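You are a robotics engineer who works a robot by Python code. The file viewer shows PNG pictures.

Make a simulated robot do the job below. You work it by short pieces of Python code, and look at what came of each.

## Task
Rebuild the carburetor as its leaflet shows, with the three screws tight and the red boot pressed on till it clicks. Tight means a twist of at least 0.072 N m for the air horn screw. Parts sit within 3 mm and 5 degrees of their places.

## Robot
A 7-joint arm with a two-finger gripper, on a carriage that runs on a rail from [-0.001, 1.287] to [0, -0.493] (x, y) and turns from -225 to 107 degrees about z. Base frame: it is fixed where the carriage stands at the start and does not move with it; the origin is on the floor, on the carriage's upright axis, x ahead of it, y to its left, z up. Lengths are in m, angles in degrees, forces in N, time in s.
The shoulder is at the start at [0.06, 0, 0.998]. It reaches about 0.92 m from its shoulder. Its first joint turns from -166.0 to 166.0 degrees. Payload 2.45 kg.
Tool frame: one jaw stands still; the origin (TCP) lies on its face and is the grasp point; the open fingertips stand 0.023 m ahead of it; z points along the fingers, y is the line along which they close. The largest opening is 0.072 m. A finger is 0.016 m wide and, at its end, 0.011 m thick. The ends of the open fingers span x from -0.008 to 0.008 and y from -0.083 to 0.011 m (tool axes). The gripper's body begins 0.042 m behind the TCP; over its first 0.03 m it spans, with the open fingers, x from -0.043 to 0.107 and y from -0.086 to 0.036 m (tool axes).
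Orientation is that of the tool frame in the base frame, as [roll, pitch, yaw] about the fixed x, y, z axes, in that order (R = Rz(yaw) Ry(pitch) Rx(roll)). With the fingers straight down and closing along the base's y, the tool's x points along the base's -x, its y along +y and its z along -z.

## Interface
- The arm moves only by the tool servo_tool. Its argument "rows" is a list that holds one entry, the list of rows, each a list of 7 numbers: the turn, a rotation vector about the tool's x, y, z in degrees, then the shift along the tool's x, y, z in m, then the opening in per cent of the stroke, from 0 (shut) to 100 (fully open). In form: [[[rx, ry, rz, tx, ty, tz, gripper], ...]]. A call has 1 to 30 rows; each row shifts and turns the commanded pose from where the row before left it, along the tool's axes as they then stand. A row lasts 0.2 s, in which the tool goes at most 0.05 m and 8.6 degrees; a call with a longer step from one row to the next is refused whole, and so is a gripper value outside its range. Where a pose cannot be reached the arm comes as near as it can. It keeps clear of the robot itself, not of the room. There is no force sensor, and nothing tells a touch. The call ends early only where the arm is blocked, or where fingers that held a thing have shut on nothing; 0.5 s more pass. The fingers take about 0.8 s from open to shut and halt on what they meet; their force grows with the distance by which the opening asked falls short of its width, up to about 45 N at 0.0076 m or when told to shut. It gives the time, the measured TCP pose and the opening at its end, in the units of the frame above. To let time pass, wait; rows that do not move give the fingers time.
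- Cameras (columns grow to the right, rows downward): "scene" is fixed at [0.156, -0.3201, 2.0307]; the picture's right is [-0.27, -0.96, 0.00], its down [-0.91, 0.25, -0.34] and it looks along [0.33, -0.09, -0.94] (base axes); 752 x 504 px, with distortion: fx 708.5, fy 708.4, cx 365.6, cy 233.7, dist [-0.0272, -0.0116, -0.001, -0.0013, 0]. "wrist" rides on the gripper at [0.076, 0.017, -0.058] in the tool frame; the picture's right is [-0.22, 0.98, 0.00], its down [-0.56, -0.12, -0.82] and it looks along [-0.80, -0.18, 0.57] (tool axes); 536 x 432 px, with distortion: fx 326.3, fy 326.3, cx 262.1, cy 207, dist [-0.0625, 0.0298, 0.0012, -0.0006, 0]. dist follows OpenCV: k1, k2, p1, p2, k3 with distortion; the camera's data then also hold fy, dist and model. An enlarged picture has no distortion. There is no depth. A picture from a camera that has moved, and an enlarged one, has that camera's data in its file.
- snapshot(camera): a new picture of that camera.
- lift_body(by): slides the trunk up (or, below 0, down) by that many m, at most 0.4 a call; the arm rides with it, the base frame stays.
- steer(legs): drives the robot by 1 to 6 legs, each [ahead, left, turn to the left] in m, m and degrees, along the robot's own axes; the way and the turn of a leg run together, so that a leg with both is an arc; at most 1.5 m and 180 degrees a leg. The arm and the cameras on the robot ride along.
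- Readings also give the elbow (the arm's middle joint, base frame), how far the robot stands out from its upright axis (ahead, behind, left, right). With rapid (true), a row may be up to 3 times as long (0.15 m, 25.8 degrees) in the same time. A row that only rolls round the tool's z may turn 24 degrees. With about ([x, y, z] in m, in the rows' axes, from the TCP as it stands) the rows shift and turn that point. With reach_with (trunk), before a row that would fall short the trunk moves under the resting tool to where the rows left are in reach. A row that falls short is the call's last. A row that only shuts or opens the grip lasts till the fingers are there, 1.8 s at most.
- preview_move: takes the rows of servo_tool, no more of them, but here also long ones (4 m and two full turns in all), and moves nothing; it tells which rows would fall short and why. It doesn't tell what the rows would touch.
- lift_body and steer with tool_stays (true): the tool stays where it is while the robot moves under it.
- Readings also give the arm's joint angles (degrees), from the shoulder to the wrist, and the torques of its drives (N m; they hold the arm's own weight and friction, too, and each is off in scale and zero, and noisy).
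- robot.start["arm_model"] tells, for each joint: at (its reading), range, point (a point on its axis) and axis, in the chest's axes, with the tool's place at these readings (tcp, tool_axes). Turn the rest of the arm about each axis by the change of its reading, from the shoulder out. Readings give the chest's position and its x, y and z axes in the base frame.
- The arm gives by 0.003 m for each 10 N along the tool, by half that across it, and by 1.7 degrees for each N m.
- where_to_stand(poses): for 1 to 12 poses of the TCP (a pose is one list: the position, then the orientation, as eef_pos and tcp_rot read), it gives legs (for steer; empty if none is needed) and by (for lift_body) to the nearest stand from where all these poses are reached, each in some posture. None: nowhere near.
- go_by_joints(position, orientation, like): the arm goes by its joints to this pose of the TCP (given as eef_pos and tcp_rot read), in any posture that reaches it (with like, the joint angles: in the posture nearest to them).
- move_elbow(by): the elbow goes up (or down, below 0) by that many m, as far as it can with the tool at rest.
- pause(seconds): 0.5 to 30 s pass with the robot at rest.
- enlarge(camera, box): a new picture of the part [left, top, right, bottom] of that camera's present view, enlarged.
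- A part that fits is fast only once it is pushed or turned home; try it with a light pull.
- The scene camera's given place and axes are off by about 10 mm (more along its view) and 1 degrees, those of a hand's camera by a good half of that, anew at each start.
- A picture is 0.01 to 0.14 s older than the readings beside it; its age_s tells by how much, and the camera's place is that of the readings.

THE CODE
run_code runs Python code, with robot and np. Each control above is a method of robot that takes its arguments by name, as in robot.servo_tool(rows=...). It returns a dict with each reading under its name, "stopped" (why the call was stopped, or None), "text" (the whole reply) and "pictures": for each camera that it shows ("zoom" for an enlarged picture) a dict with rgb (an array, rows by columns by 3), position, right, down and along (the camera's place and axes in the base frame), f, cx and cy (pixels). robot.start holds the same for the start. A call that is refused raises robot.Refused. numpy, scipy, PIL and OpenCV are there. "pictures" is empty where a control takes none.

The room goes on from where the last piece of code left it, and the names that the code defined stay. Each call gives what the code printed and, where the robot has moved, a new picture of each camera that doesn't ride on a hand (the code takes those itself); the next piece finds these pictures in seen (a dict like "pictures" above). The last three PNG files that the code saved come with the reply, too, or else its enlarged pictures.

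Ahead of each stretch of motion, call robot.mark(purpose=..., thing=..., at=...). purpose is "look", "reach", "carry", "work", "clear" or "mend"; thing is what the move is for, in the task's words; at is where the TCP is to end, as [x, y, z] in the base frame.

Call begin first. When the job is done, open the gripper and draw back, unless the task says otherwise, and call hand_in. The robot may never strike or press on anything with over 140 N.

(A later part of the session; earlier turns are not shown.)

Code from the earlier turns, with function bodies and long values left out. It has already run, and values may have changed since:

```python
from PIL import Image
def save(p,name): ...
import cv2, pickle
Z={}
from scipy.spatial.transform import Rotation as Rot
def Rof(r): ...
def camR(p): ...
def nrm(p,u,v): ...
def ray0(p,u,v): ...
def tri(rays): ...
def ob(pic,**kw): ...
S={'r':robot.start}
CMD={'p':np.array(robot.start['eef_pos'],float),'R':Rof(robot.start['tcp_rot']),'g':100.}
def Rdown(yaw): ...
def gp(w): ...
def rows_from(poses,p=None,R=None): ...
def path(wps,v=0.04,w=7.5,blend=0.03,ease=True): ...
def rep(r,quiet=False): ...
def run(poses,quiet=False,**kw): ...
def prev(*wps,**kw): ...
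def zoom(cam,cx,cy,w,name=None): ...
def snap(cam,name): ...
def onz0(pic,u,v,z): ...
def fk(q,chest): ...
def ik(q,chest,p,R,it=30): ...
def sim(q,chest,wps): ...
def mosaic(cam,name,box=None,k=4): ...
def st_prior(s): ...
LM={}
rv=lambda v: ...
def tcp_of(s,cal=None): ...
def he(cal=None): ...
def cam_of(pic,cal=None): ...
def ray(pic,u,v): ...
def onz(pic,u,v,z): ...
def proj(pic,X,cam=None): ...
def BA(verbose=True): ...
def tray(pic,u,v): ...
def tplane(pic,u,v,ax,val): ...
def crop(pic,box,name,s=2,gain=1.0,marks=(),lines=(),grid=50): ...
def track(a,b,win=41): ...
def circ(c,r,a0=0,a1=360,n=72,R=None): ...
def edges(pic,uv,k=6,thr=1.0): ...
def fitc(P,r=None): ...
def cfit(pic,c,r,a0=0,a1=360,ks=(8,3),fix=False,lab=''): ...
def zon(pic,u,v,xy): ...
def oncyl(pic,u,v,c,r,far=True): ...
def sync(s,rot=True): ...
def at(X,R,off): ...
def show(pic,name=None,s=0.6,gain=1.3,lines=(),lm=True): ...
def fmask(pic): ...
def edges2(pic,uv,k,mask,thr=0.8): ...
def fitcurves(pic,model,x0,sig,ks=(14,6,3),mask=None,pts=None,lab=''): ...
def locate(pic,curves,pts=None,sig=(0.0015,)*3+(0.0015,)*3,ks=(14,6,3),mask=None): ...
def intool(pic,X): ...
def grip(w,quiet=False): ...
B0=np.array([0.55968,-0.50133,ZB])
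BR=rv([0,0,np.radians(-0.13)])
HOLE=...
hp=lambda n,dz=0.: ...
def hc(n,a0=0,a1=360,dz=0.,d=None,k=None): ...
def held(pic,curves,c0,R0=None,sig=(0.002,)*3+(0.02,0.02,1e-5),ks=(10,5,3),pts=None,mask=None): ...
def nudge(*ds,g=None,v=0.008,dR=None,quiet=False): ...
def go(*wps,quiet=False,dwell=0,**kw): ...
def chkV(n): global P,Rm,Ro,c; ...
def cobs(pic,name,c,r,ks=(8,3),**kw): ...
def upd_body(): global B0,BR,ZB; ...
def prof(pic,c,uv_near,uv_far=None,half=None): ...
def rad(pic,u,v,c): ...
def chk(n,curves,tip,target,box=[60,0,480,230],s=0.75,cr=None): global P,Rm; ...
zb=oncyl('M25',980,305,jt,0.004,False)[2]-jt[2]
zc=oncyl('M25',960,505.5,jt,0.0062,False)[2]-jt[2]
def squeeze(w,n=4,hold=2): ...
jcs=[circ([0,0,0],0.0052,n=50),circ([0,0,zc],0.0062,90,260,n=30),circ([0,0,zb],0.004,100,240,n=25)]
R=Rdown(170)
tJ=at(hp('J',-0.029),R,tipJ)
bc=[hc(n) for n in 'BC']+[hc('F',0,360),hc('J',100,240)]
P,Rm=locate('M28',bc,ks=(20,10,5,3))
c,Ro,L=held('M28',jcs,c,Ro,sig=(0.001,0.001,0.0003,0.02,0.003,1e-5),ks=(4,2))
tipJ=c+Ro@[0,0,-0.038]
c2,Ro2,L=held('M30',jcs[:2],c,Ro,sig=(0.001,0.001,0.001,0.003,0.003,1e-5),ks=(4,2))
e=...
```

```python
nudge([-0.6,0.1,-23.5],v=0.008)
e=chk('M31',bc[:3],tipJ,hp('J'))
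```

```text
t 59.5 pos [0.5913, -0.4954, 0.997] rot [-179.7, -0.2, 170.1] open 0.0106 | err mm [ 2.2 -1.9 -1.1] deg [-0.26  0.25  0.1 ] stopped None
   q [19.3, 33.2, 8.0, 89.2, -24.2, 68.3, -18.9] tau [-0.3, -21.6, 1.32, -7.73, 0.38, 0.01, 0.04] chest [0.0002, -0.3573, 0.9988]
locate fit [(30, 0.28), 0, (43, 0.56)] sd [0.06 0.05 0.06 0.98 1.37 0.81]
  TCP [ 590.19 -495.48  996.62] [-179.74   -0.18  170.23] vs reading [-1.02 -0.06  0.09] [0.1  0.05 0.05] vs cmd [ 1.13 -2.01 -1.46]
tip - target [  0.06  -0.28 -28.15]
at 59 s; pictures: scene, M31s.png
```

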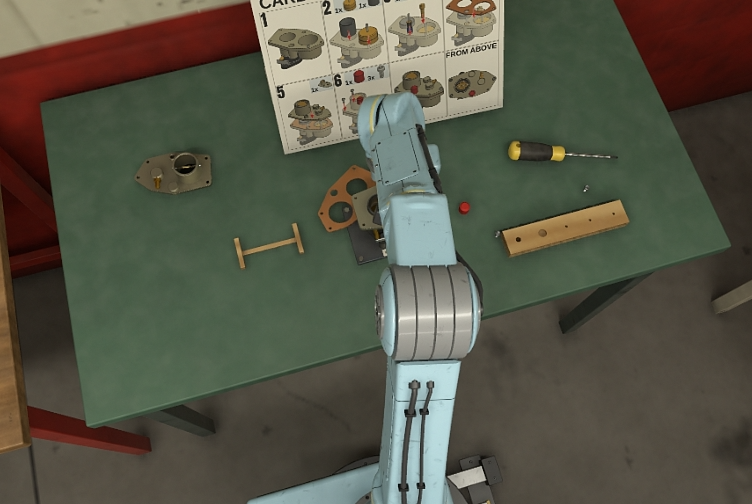

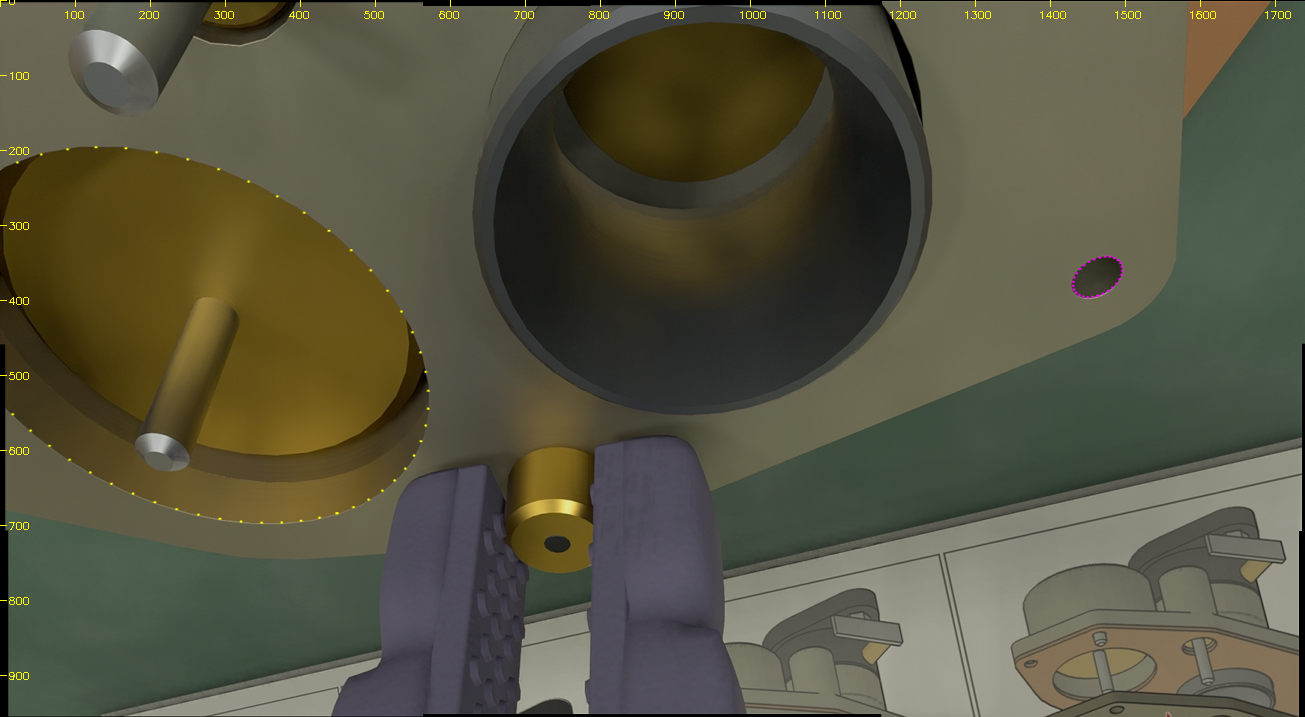

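```python
ob('M28',gC=(1150,399),bodyB=tuple(proj('M28',hp('B'))),bodyC=tuple(proj('M28',hp('C'))),bodyJ=tuple(proj('M28',hp('J'))))
def rigid(M,X):
    M=np.array(M);X=np.array(X);Rr,e=Rot.align_vectors(X-X.mean(0),M-M.mean(0));Rr=Rr.as_matrix();return X.mean(0)-Rr@M.mean(0),Rr,e
hm=lambda n,z=0:np.array([HOLE[n][0],HOLE[n][1],z])/1000.
G0,GR,e=rigid([hm(n) for n in 'DCPA'],[LM[n] for n in('gA','gB','gpump','gC')]);print(G0,GR,e)
def onpl(pic,u,v,O,R_,z=0):
    o,d=ray(pic,u,v);o=(o-O)@R_;d=d@R_;return o+d*(z-o[2])/d[2]
def lfit(pic,O,R_,c,r,a0=0,a1=360,ks=(5,2),lab=''):
    c=np.array(c,float)
    for k in ks:
        E=edges(pic,proj(pic,O+circ(c,r,a0,a1)@R_.T),k);c[:2],r,e=fitc([onpl(pic,*q,O,R_,c[2]) for q in E])
    print(lab,pic,np.round(c*1000,2),'D %.2f'%(2000*r),'n',len(E),'res %.3f'%(e*1000));return c,r
def rect(pic,O,R_,name,z=0,s=7,ext=(50,78),gain=1.3,circles=()):
    ys,xs=np.meshgrid(np.arange(ext[1],-ext[1],-1/s),np.arange(ext[0],-ext[0],-1/s))
    uv=proj(pic,O+np.stack([xs,ys,0*xs+z],-1)/1000@R_.T).astype(np.float32)
    im=cv2.remap(Z[pic]['rgb'],uv[...,0],uv[...,1],cv2.INTER_CUBIC);im=np.ascontiguousarray((255*(im/255.)**(1/gain)).astype(np.uint8))
    for x in range(-40,41,10):
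        for y in range(-70,71,10): cv2.circle(im,(int((ext[1]-y)*s),int((ext[0]-x)*s)),1 if (x or y) else 3,(255,255,0),-1)
    for x,y,d in circles:
        for q in circ([x,y,0],d/2,n=int(12+d)): cv2.circle(im,(int((ext[1]-q[1])*s*16),int((ext[0]-q[0])*s*16)),12,(0,255,255),-1,cv2.LINE_AA,4)
    Image.fromarray(im).save(name+'.png')
GH=dict(A=6,B=6,C=6,D=6,P=14.4,J=14,V=39,F=47.7)
cs=[(HOLE[n][0],HOLE[n][1],d) for n,d in GH.items()]
rect('s3',G0,GR,'a',circles=cs);rect('M17',G0,GR,'b',circles=cs);rect('MS',B0,BR,'c')
```

```text
[ 0.6264 -0.4398  0.8696] [[-0.7064  0.6962  0.1275]
 [-0.6914 -0.7173  0.0863]
 [ 0.1515 -0.0272  0.9881]] 0.00019570136075825744
at 59 s; pictures: a.png, b.png, c.png
```

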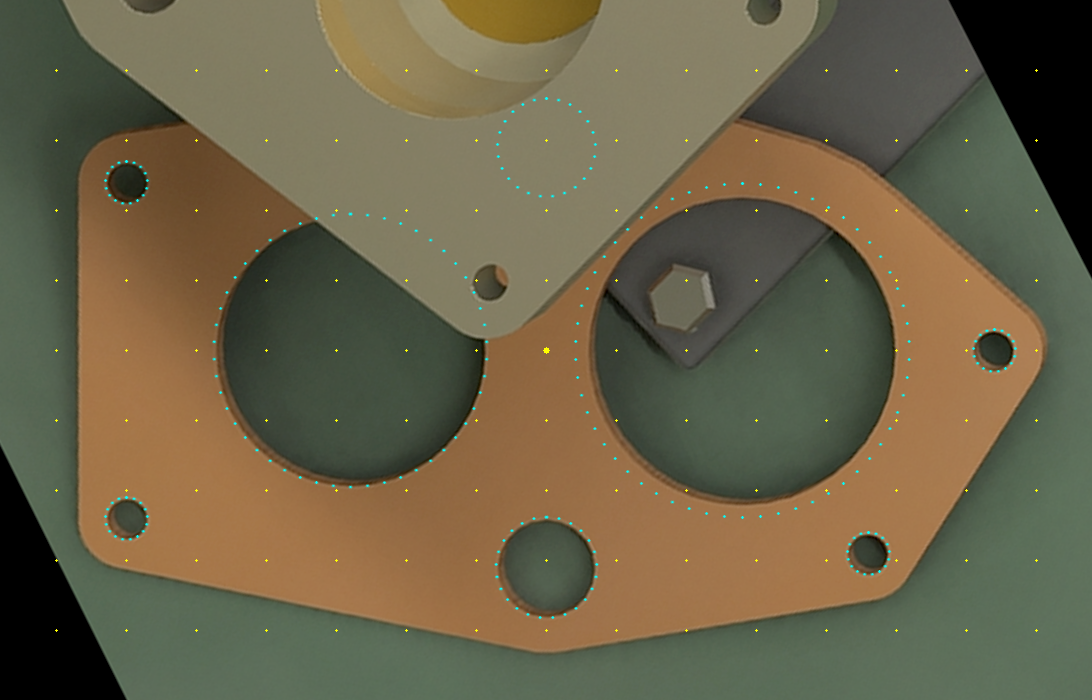

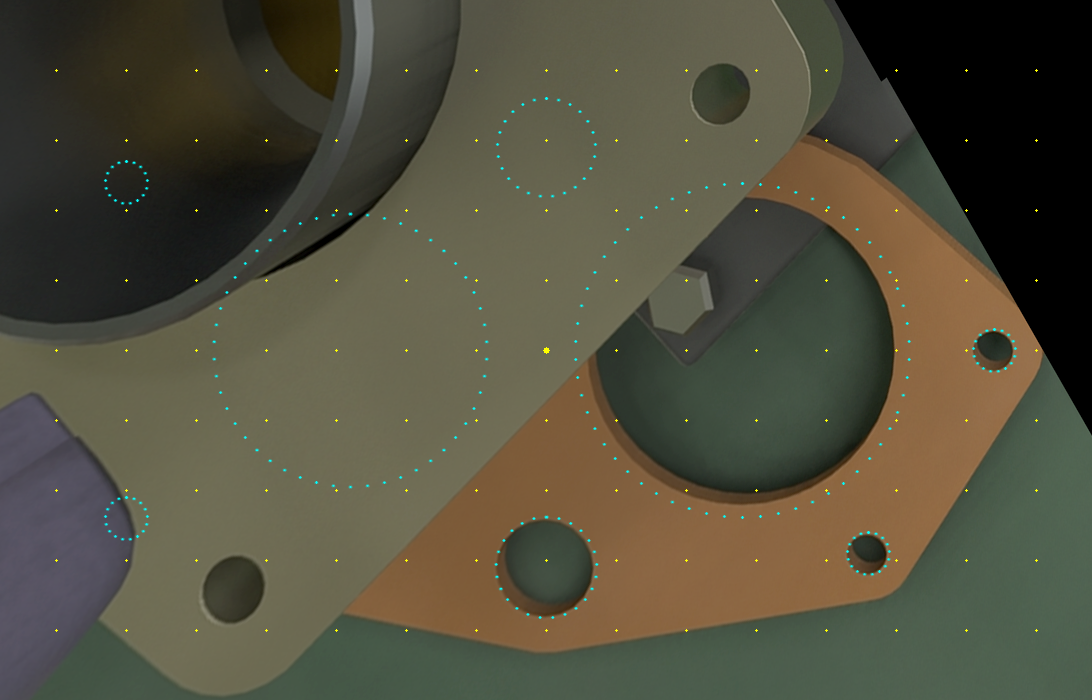

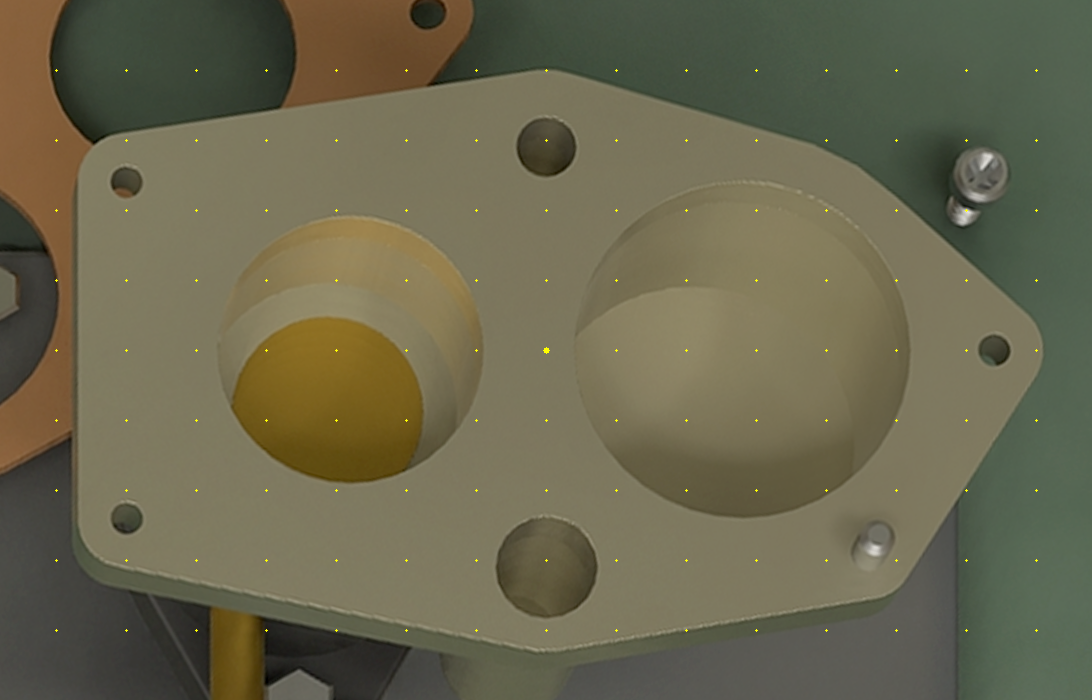

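```python
def plane_of(pic,a,b):
    o,d1=ray(pic,*a);_,d2=ray(pic,*b);n=np.cross(d1,d2);return n/np.linalg.norm(n),o
n1,o1=plane_of('M2',(1756,918),(2062,1455))
for uv in((284.5,153.5),(267,77),(249.5,0)):
    o,d=ray('S0',*uv);print('leaflet edge',o+d*((o1-o)@n1)/(d@n1))
for n in 'ABCDP': c_,r_=lfit('s3',G0,GR,hm(n),GH[n]/2000-0.0001,ks=(2,1.5),lab=n)
lfit('s3',G0,GR,hm('F'),0.02185,100,370,ks=(2,1.5));lfit('s3',G0,GR,hm('V'),0.0192,20,260,ks=(2,1.5))
crop('M2',[1190,760,1430,1040],'a',4,1.4,grid=20,lines=[proj('M2',G0+circ(hm('F',z_),0.02185)@GR.T) for z_ in(0,-0.002,-0.003)])
yin=np.array([18,29,0.]);yin/=np.linalg.norm(yin)
Rg=np.stack([np.cross(yin,[0,0,-1]),yin,[0,0,-1.]],1)   # tool axes in the gasket's frame
for lx,ly in((0,0),(-5,0),(5,0),(-5,-3),(-5,3),(-6,-2)):
    Rt=GR@Rg@rv(np.radians([lx,ly,0]));face=G0+GR@(hm('F')-yin*0.0193)
    Pt=face-Rt@[0,0,0.0185]
    arc=np.vstack([circ(hp('B',z_),0.007) for z_ in(0,-0.008)]);T=(arc-Pt)@Rt
    tips=np.array([[x,y,0.023] for x in(-.008,.008) for y in(0.009,-0.031)])@Rt.T+Pt
    print(lx,ly,'flange: min y %.1f max x %.1f radial %.1f z'%(T[:,1].min()*1e3,T[:,0].max()*1e3,np.hypot(T[:,0],T[:,1]).min()*1e3),T[:,2].min().round(3),T[:,2].max().round(3),'tips z',tips[:,2],'outer edge in tool',(G0+GR@(hm('F')-yin*0.0376)-Pt)@Rt)
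```

```text
leaflet edge [ 0.7477 -0.3512  0.8657]
leaflet edge [ 0.8243 -0.3532  1.0041]
leaflet edge [ 0.8904 -0.3549  1.1226]
A s3 [-24.12  59.87   0.  ] D 5.62 n 72 res 0.000
B s3 [23.9  59.89  0.  ] D 5.61 n 72 res 0.004
C s3 [ -0.15 -63.88   0.  ] D 5.61 n 72 res 0.002
D s3 [-29.17 -45.92   0.  ] D 5.64 n 72 res 0.000
P s3 [-31.14  -0.     0.  ] D 13.81 n 72 res 0.002
 s3 [ -0.12 -27.92   0.  ] D 43.85 n 72 res 0.006
 s3 [-0.14 27.94  0.  ] D 38.41 n 72 res 0.006
0 0 flange: min y 33.4 max x -32.8 radial 49.7 z -0.077 -0.067 tips z [0.8664 0.8642 0.8641 0.8619] outer edge in tool [ 0.     -0.0183  0.0185]
-5 0 flange: min y 40.9 max x -32.8 radial 55.3 z -0.074 -0.063 tips z [0.8672 0.8615 0.865  0.8593] outer edge in tool [-0.     -0.0182  0.0169]
5 0 flange: min y 25.4 max x -32.8 radial 44.5 z -0.08 -0.07 tips z [0.8657 0.8668 0.8634 0.8645] outer edge in tool [-0.     -0.0182  0.0201]
-5 -3 flange: min y 40.8 max x -37.3 radial 58.2 z -0.072 -0.061 tips z [0.8677 0.862  0.8646 0.8589] outer edge in tool [-0.     -0.0182  0.0169]
-5 3 flange: min y 41.0 max x -28.3 radial 52.6 z -0.076 -0.065 tips z [0.8668 0.8611 0.8653 0.8596] outer edge in tool [ 0.     -0.0182  0.0169]
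-6 -2 flange: min y 42.3 max x -35.8 radial 58.3 z -0.072 -0.061 tips z [0.8677 0.8613 0.8649 0.8585] outer edge in tool [-0.     -0.0182  0.0166]
at 59 s; pictures: a.png
```

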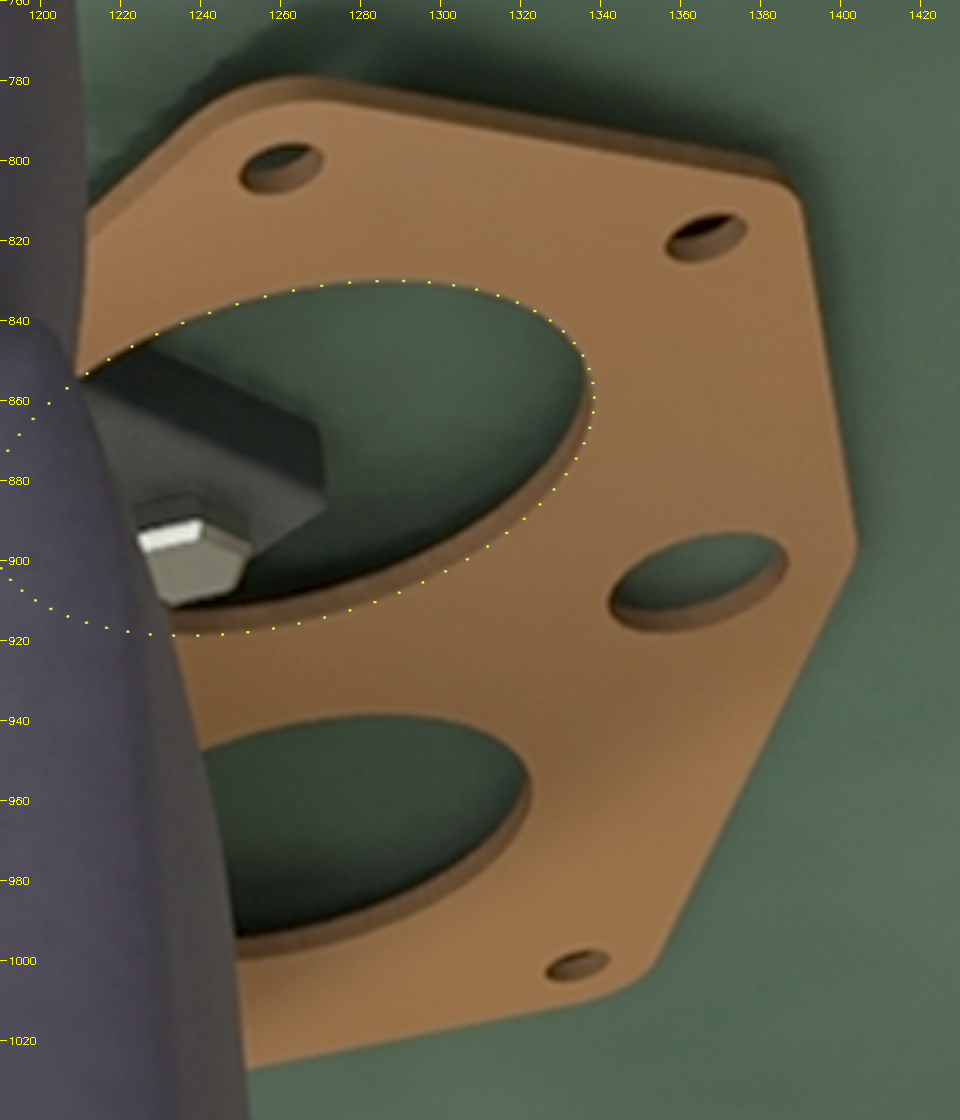

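```python
G0=G0+GR@[-0.00013,0,0]
Rt=GR@Rg@rv(np.radians([-2,0,0]));face=G0+GR@(hm('F')-yin*0.0193);gG=face-Rt@[0,0,0.0192]
print(gG,Rot.from_matrix(Rt).as_euler('xyz',degrees=True))
robot.mark(purpose='clear',thing='jet tube',at=(CMD['p']+[0,0,0.035]).tolist())
grip(0.018)
CMD['p']+=np.array([0.7,-1.5,-1.0])/1000
go((CMD['p']+[0.0003,0.0015,0.003],None,None),(CMD['p']+[0.0003,0.0015,0.035],None,None),v=0.025,blend=0.002)
mosaic('wrist','M32',[60,0,480,230]);locate('M32',bc[:3],ks=(20,10,5,3))
show('M32',s=0.6,lm=False,lines=[proj('M32',circ(hp('J',0.009),0.0052,n=24))])
up=-Rt[:,2]
wps=[([0.615,-0.43,1.045],Rdown(90),gp(0.0225)),(gG+up*0.14+[0.008,0.012,0],Rt,None),(gG+up*0.055+[0.002,0.004,0],Rt,None)]
prev(*wps,blend=0.03)
sim(S['r']['joint angles'],S['r']['chest position'],[w[:2] for w in wps]+[(gG,Rt)]);
```

```text
[ 0.6051 -0.3986  0.8881] [174.7113   8.2247  12.2009]
t 60.0 pos [0.5914, -0.495, 0.997] rot [-179.6, -0.3, 169.7] open 0.0182 | err mm [ 2.3 -1.5 -1.1] deg [-0.34  0.37 -0.3 ] stopped None
   q [19.2, 33.1, 7.8, 89.2, -24.1, 68.3, -18.4] tau [1.59, -22.5, 0.91, -7.62, 0.18, -0.18, 0.01] chest [0.0003, -0.3571, 0.9988]
t 61.0 pos [0.5902, -0.4929, 1.0326] rot [-179.6, -0.3, 169.7] open 0.0182 | err mm [0.1 0.6 0.5] deg [-0.34  0.37 -0.3 ] stopped None
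   q [19.0, 31.1, 7.7, 86.1, -25.7, 74.5, -20.9] tau [1.16, -22.38, 0.66, -7.91, 0.13, -0.13, -0.02] chest [0.0002, -0.3571, 0.9988]
locate fit [(30, 0.25), (30, 0.21), (52, 0.75)] sd [0.1  0.08 0.07 1.09 1.44 0.68]
  TCP [ 590.37 -493.88 1032.17] [-179.72   -0.22  169.68] vs reading [-0.81 -0.81 -0.05] [0.04 0.01 0.02] vs cmd [ 0.32 -0.41  0.09]
25 rows: every row is in reach
[ 0.615 -0.43   1.045] [  1.  32. -10.  82. -16.  78.  56.] err 0.0000 elbow [ 0.309 -0.368  1.321]
[ 0.63  -0.37   1.026] [-19.  41. -32.  75. -13.  89. 129.] err 0.0000 elbow [ 0.342 -0.283  1.284]
[ 0.614 -0.388  0.942] [-18.  44. -31.  86.  -5.  72. 133.] err 0.0000 elbow [ 0.357 -0.283  1.269]
[ 0.605 -0.399  0.888] [-16.  47. -30.  91.  -0.  63. 134.] err 0.0000 elbow [ 0.373 -0.285  1.25 ]
at 61 s; pictures: scene, M32s.png
```

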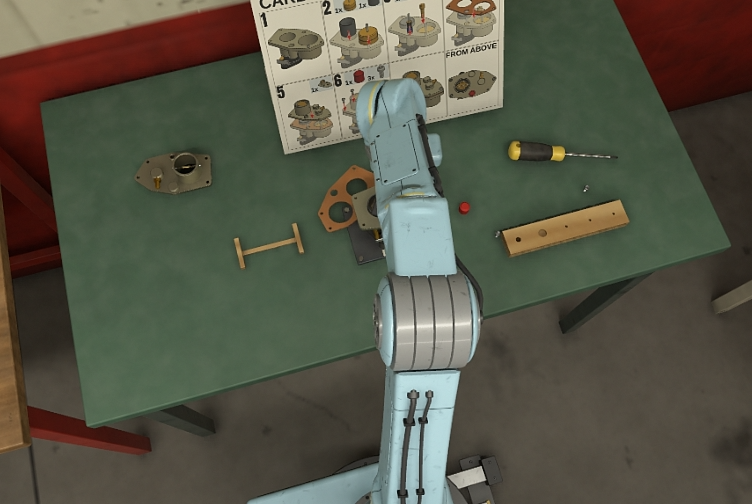

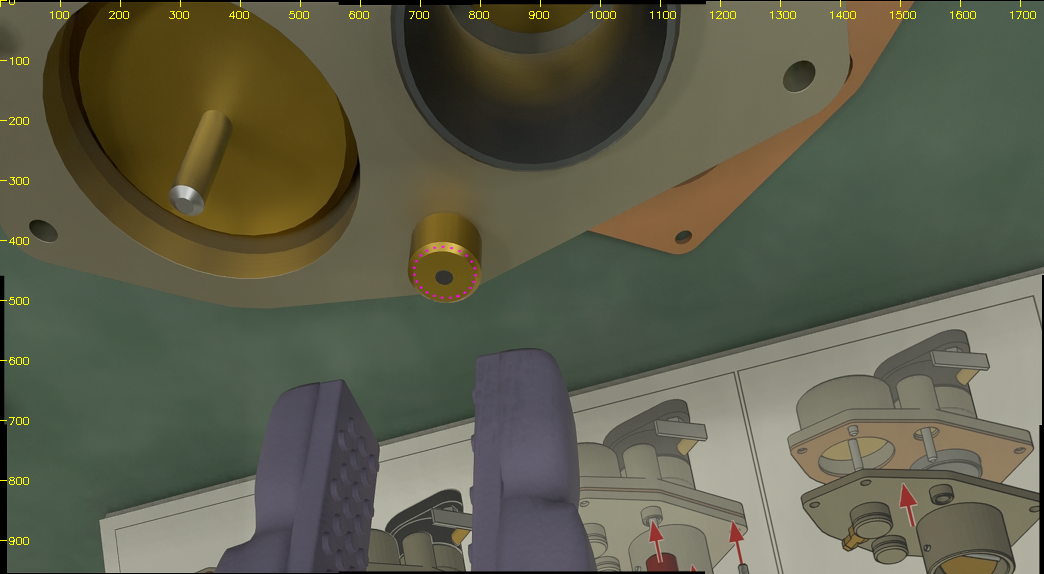

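```python
robot.mark(purpose='reach',thing='gasket',at=gG.tolist())
go(*wps,blend=0.03,w=8.3,dwell=1)
mosaic('wrist','M33');show('M33')
zoom('scene',360,170,170,'z2');
```

```text
t 65.9 pos [0.6146, -0.3866, 0.9404] rot [174.7, 8.2, 12.1] open 0.0205 | err mm [ 0.9  1.3 -1.9] deg [-0.01 -0.03 -0.1 ] stopped None
   q [-17.3, 43.5, -29.3, 86.2, -6.1, 72.1, 133.9] tau [1.18, -24.45, -3.22, -6.53, 0.19, -0.03, 0.03] chest [0.0002, -0.3571, 0.9982]
at 66 s; pictures: scene, M33s.png, z2.png
```

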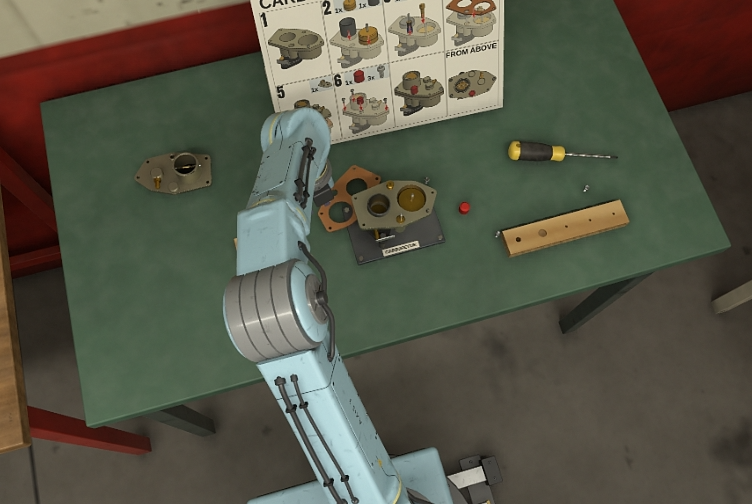

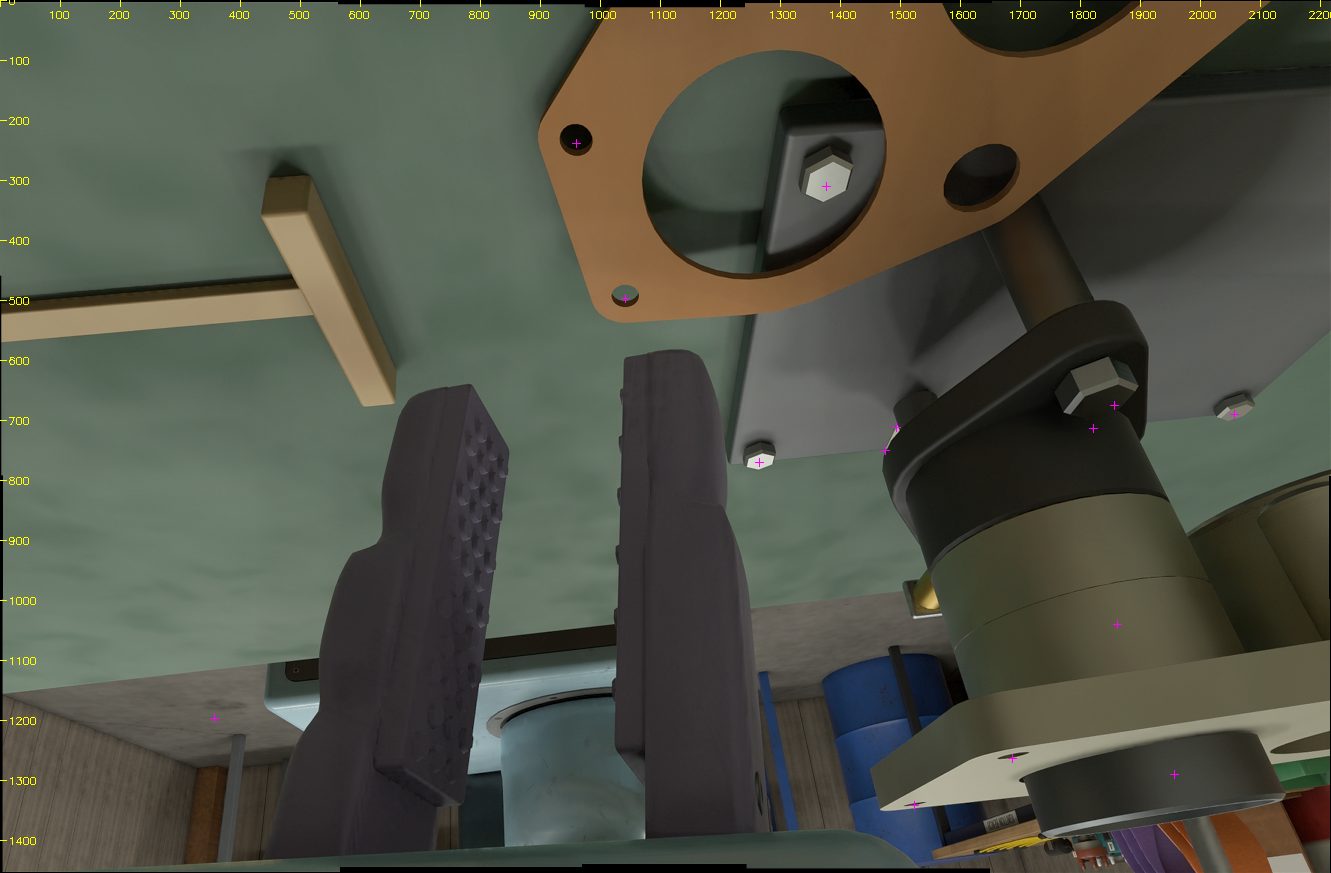

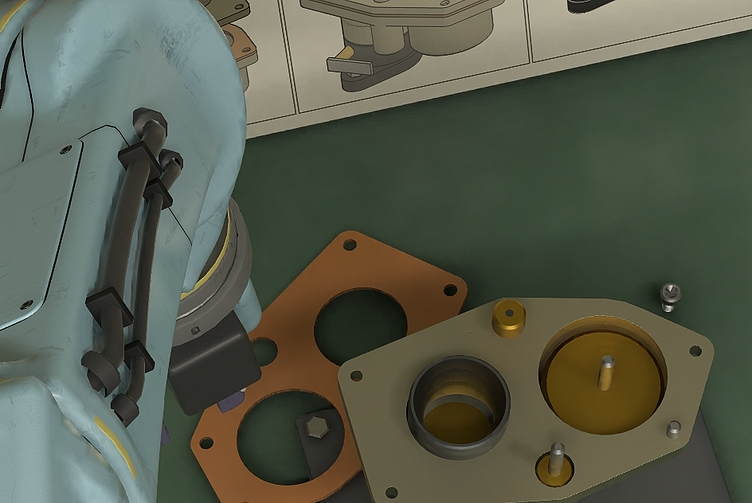

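```python
GH=dict(A=5.6,B=5.6,C=5.6,D=5.6,P=13.8,J=13.8,V=38.4,F=43.85)
gc=lambda n,a0=0,a1=360,z=0.: circ(hm(n)+[0,0,z],GH[n]/2000,a0,a1,n=50 if GH[n]>20 else 20)
cur=[G0+c_@GR.T for c_ in(gc('F',60,240),gc('C',70,230),gc('D',70,230))]
P,Rm=locate('M33',cur,dict(gA=(960,232),gB=(1042,493),bodyB=(1688,1259),bodyA=(1524,1339)),ks=(4,2))
for uv in((261,376),(232,311),(243,335),(180,413)): print(uv,onpl('z2',*uv,P,Rm[:,[1,2,0]],-0.043)[[2,0,1]])
for uv in((251,255),(240,300)): print(uv,onpl('z2',*uv,P,Rm,-0.1))
print('housing',tplane('W1',388,420,0,0.02))
print(intool('M33',gG))
crop('z2',[130,180,420,470],'a',3,1.6,lines=[proj('z2',P+np.linspace(a,b,20)@Rm.T) for a,b in(([-.043,.036,-.042],[-.043,.036,-.072]),([-.043,-.03,-.042],[-.043,.036,-.042]))]+[proj('z2',P+circ([0,0,-0.1],0.04)@Rm.T)]);
```

```text
locate fit [(46, 0.25), (20, 0.26), (20, 0.24)] sd [0.09 0.08 0.11 0.99 1.27 1.08]
  TCP [ 613.69 -387.54  940.58] [174.73   8.3   12.12] vs reading [-0.44  0.11  0.24] [ 0.03 -0.   -0.01] vs cmd [ 0.02  0.4  -1.75]
(261, 376) [-0.043   0.0152 -0.0519]
(232, 311) [-0.043   0.0139 -0.1017]
(243, 335) [-0.043   0.0145 -0.0837]
(180, 413) [-0.043  -0.0169 -0.0562]
(251, 255) [-0.0257  0.0298 -0.1   ]
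(240, 300) [-0.0396  0.0184 -0.1   ]
housing [ 0.02    0.0268 -0.0564]
[-0.003   0.004   0.0541]
at 66 s; pictures: a.png
```

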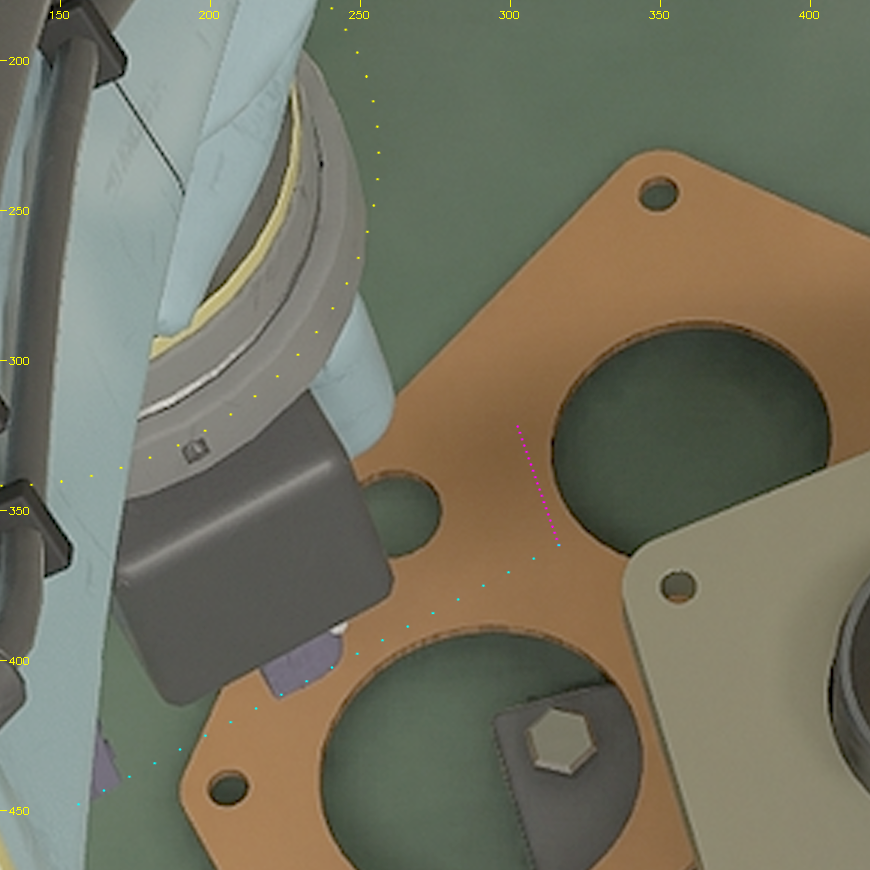

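```python
sync('M33',rot=False)
Rt=GR@Rg;face=G0+GR@(hm('F')-yin*0.0195);gG=face-Rt@[0,0,0.019];up=-Rt[:,2]
go((gG+up*0.025,Rt,gp(0.025)),(gG+up*0.007,Rt,None),v=0.015,blend=0.01,dwell=1)
mosaic('wrist','M34',[130,0,536,350])
P,Rm=locate('M34',cur,ks=(14,6,3,2));print(intool('M34',gG))
show('M34',s=0.7,lines=[proj('M34',c_) for c_ in cur])
```

```text
sync M33 true-cmd mm [ 0.02  0.4  -1.75] deg [-0.    0.08 -0.08]
t 67.3 pos [0.6066, -0.3975, 0.8952] rot [176.6, 8.1, 12.0] open 0.0248 | err mm [0.5 0.9 0.3] deg [-0.08 -0.15 -0.19] stopped None
   q [-15.1, 46.2, -27.7, 89.8, -0.9, 65.3, 133.2] tau [1.41, -25.13, -3.99, -6.12, 0.1, 0.02, -0.05] chest [0.0003, -0.3571, 0.9982]
locate fit [(41, 0.26), (15, 0.51), (20, 0.24)] sd [0.1  0.04 0.1  1.28 1.3  1.18]
  TCP [ 605.88 -397.86  895.3 ] [176.61   8.21  11.88] vs reading [-0.13 -0.54 -0.46] [-0.03 -0.05  0.01] vs cmd [-0.18  0.57  0.41]
[0.0001 0.0006 0.0074]
at 67 s; pictures: scene, M34s.png
```

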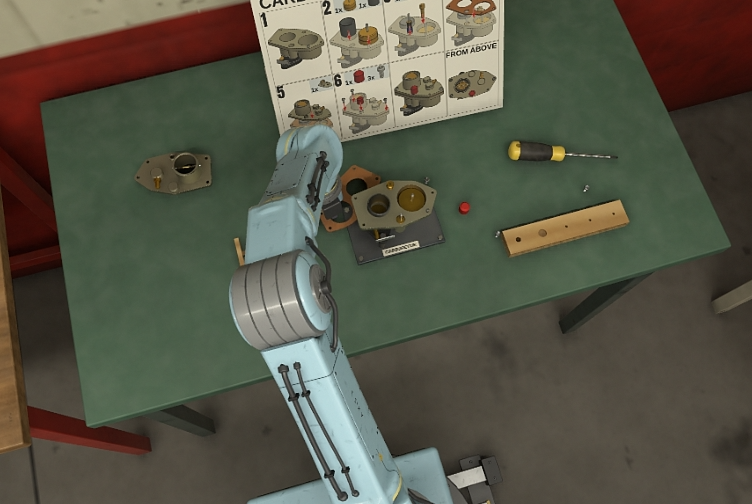

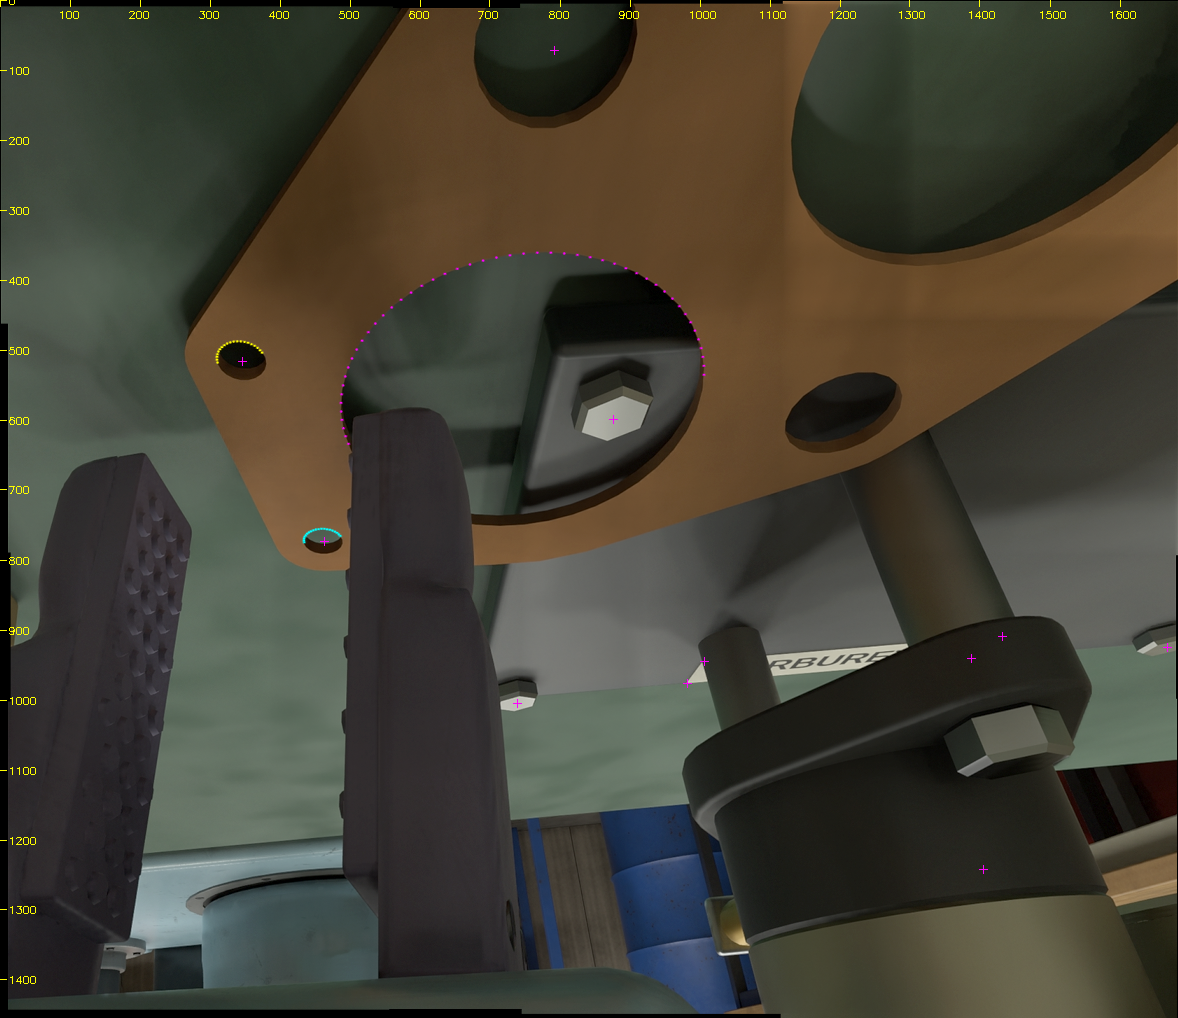

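```python
nudge(Rt@[0.1,0.7,2.5],Rt@[0,0,4.9],v=0.004)
gcs=[gc('F',20,240),gc('C',70,230),gc('D',70,230),gc('J',70,230)]
cur=[G0+c_@GR.T for c_ in gcs]
mosaic('wrist','M35',[130,0,536,230])
P,Rm=locate('M35',cur,ks=(14,6,3,2));e=intool('M35',gG);print(e)
if abs(e[2])<0.0008 and abs(e[1])<0.0015:
    squeeze(0.012)
    mosaic('wrist','M36',[130,0,536,230])
    cg,Rog,L=held('M36',gcs,intool('M35',G0)+[0,0.001,0],Rm.T@GR,sig=(0.002,)*3+(0.03,)*3,ks=(14,6,3,2))
    print('gasket rel. nominal',Rot.from_matrix(Rog@Rg).as_rotvec(degrees=True),'band in tool',cg+Rog@(hm('F')-yin*0.0203))
    show('M36',s=0.7,lines=L,lm=False)
```

```text
t 68.3 pos [0.6054, -0.3999, 0.8883] rot [176.6, 8.1, 12.0] open 0.0248 | err mm [ 0.  -0.2  0.7] deg [-0.08 -0.15 -0.19] stopped None
   q [-14.8, 46.8, -27.5, 90.1, -0.4, 64.2, 133.2] tau [0.92, -24.56, -3.4, -5.94, 0.28, -0.1, 0.04] chest [0.0003, -0.3571, 0.9982]
locate fit [(48, 0.32), (20, 0.02), (20, 0.22), (16, 0.47)] sd [0.07 0.03 0.06 0.95 1.18 1.08]
  TCP [ 605.56 -400.26  888.31] [176.58   8.09  11.97] vs reading [ 0.63 -0.03 -0.19] [-0.02 -0.03  0.02] vs cmd [ 0.2  -0.54  0.72]
[-0.0001 -0.0013  0.0003]
t 69.5 pos [0.6053, -0.3997, 0.8884] rot [176.6, 8.1, 12.0] open 0.0155 | err mm [-0.1  0.   0.8] deg [-0.08 -0.15 -0.19] stopped None
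   q [-14.8, 46.8, -27.6, 90.1, -0.3, 64.2, 133.2] tau [0.83, -24.52, -3.65, -6.33, 0.24, -0.11, 0.03] chest [0.0003, -0.3571, 0.9982]
held fit [(23, 0.08), (4, 1.8), (20, 0.18), (4, 0.86)] sd [0.1  0.07 0.13 4.09 4.74 3.26]
  in tool [13.65 44.85 21.48] tilt [ 1.69 -2.31  0.74]
gasket rel. nominal [ 1.7859 -2.4274  0.5072] band in tool [-0.0007  0.0007  0.0195]
at 70 s; pictures: scene, M36s.png
```

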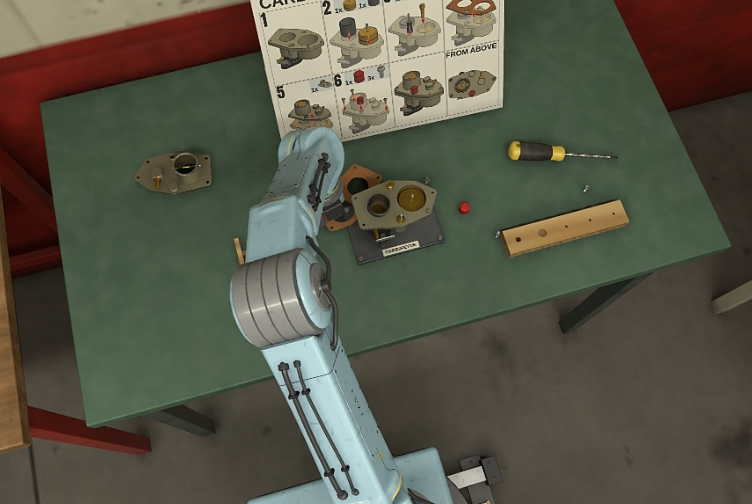

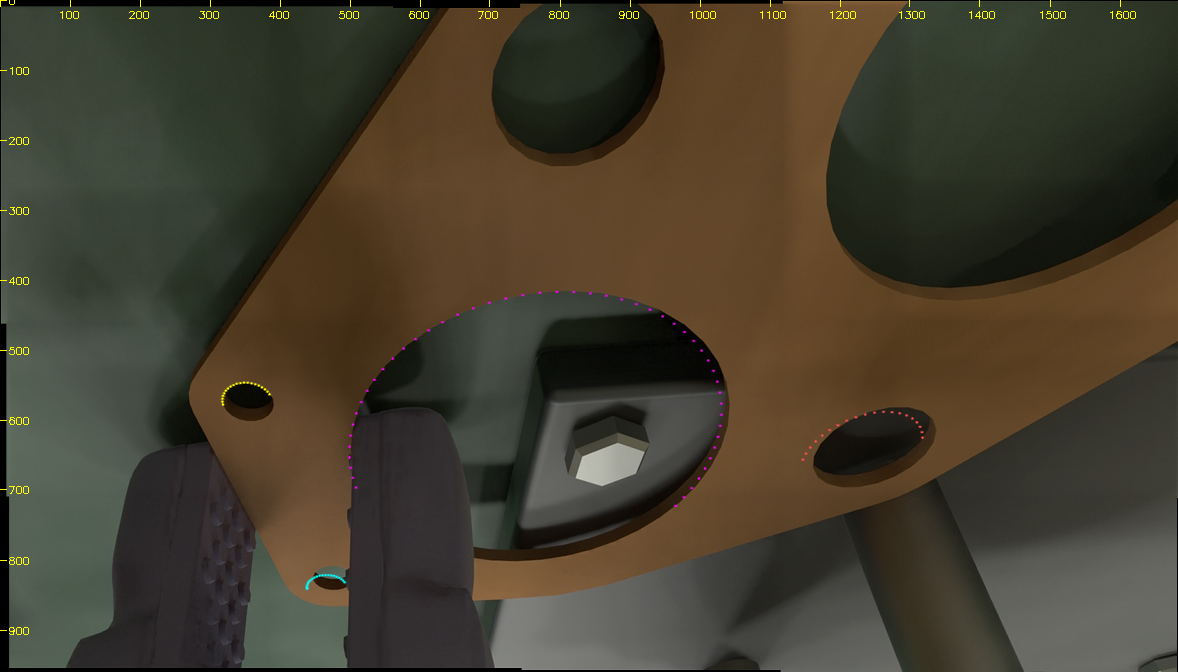

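```python
gcs=[gc('F',20,240),gc('C',70,230),gc('D',70,230),gc('J',70,230),gc('P',30,200)]
def gfit(pic,c0,R0,pts=None,ks=(4,2)):
    cg,Rog,L=held(pic,gcs,c0,R0,sig=(0.003,)*3+(0.05,)*3,ks=ks,pts=pts)
    print('gasket rel. nominal',Rot.from_matrix(Rog@Rg).as_rotvec(degrees=True),'band in tool',cg+Rog@(hm('F')-yin*0.0203));return cg,Rog,L
cg,Rog,L=gfit('M36',intool('M35',G0)+[0,0.001,0],Rm.T@GR,[(hm('D'),(355,573)),(hm('C'),(472,830)),(hm('J'),(1248,641))])
robot.mark(purpose='carry',thing='gasket',at=(B0+BR@(hm('F')-yin*0.0205)+[0,0,0.0235]).tolist())
p0=CMD['p'].copy()
go((p0+up*0.014+[0.002,0.001,0],None,None),(p0+up*0.02+[0.024,0.02,0],None,None),v=0.012,blend=0.006)
mosaic('wrist','M37',[130,0,536,230]);cg,Rog,L=gfit('M37',cg,Rog,ks=(12,6,3,2));show('M37',s=0.7,lines=L,lm=False)
```

```text
held fit [(36, 0.24), (6, 0.89), (20, 0.11), (20, 0.41), (2, 0.53)] sd [0.06 0.04 0.09 2.3  2.74 1.78]
  in tool [15.19 45.12 19.83] tilt [ 0.45 -0.08 -0.32]
gasket rel. nominal [ 0.5487 -0.2028 -0.5608] band in tool [-0.      0.0012  0.0194]
t 71.0 pos [0.6324, -0.3781, 0.9069] rot [176.6, 8.1, 12.0] open 0.0155 | err mm [ 0.5 -0.1 -0.5] deg [-0.08 -0.15 -0.19] stopped None
   q [-16.0, 48.3, -27.9, 82.5, -2.9, 71.8, 133.7] tau [1.09, -25.13, -3.46, -6.22, 0.21, -0.08, 0.05] chest [0.0003, -0.3571, 0.9982]
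held fit [(41, 0.26), (11, 0.03), (20, 0.22), (17, 0.42), (12, 0.34)] sd [0.07 0.02 0.09 1.48 2.23 0.99]
  in tool [15.27 45.08 19.7 ] tilt [-0.39  0.31 -0.23]
gasket rel. nominal [ 0.1529  0.1074 -0.7881] band in tool [-0.0001  0.0012  0.0196]
at 71 s; pictures: scene, M37s.png
```

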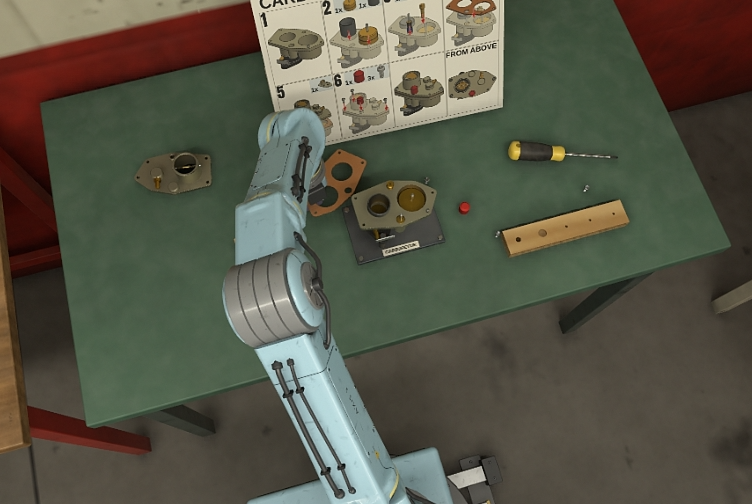

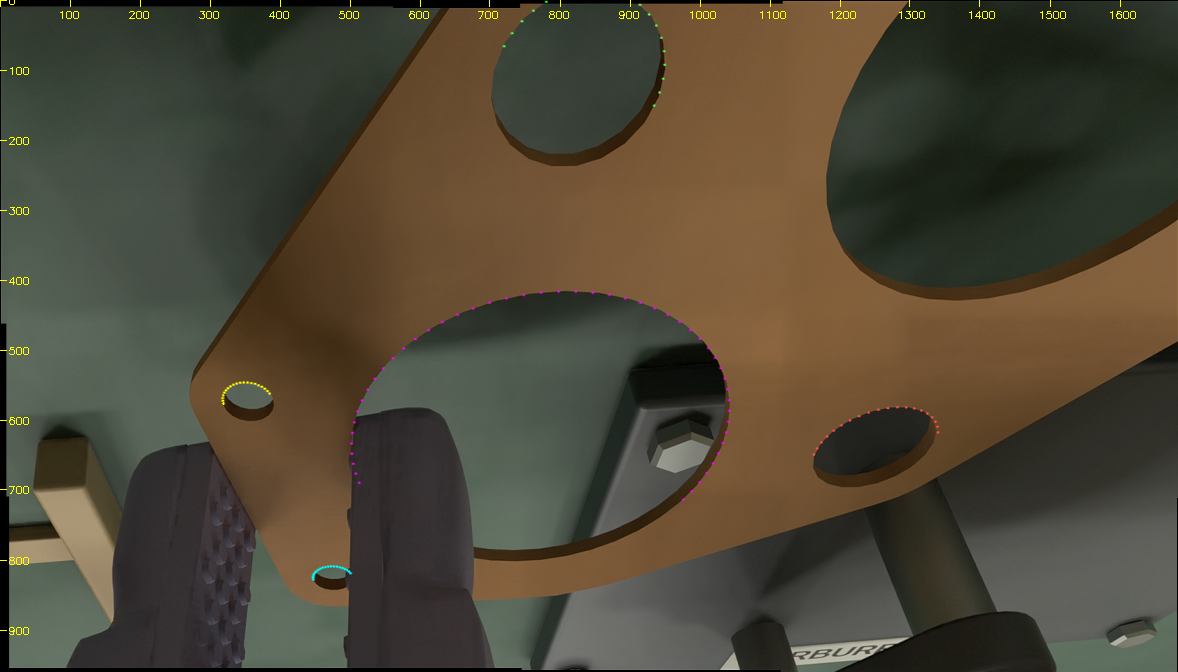

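```python
zoom('scene',396,205,100,'z3')
TOP={}
for n,h,r in(('V',0.010,0.01696),('J',0.010,0.0052),('F',0.013,0.0013),('P',0.0222,0.0013),('D',0.0066,0.0015)):
    c_,r_=cfit('z3',hp(n,h),r,ks=(4,2) if r>0.002 else (2.5,1.5),lab=n);TOP[n]=c_;print('   off',np.round((c_-hp(n))*1000,2))
    for pic in (('M24','M32') if n in 'VD' else ('M32',) if n in 'JF' else ('M24',)):
        try: cfit(pic,c_,r,ks=(5,2))
        except Exception as ex: print(pic,'-')
crop('z3',[0,0,752,503],'a',1.6,1.3,lines=[proj('z3',circ(TOP[n],r,n=20)) for n,r in(('V',0.01696),('J',0.0052),('F',0.0013),('P',0.0013),('D',0.0015))]);
```

```text
V z3 [ 560.3  -473.67  981.  ] D 33.85 n 72 res 0.003
   off [ 0.21 -0.59 10.  ]
 M24 [ 560.39 -473.6   981.  ] D 33.87 n 68 res 0.005
 M32 [ 560.34 -473.69  981.  ] D 33.86 n 43 res 0.020
J z3 [ 589.44 -501.34  981.  ] D 11.05 n 54 res 0.107
   off [ 0.39 -0.22 10.  ]
 M32 [ 589.24 -501.22  981.  ] D 10.53 n 67 res 0.042
F z3 [ 560.35 -529.23  984.  ] D 3.19 n 39 res 0.052
   off [ 0.34 -0.15 13.  ]
 M32 [ 562.84 -530.9   984.  ] D 7.99 n 21 res 0.053
P z3 [ 528.97 -501.    993.2 ] D 2.55 n 71 res 0.004
   off [-0.08  0.02 22.2 ]
 M24 [ 528.96 -500.92  993.2 ] D 2.58 n 72 res 0.012
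D z3 [ 531.18 -547.14  977.6 ] D 2.96 n 72 res 0.003
   off [ 0.2  -0.11  6.6 ]
 M24 [ 531.38 -547.27  977.6 ] D 2.99 n 72 res 0.009
M32 -
at 71 s; pictures: z3.png, a.png
```

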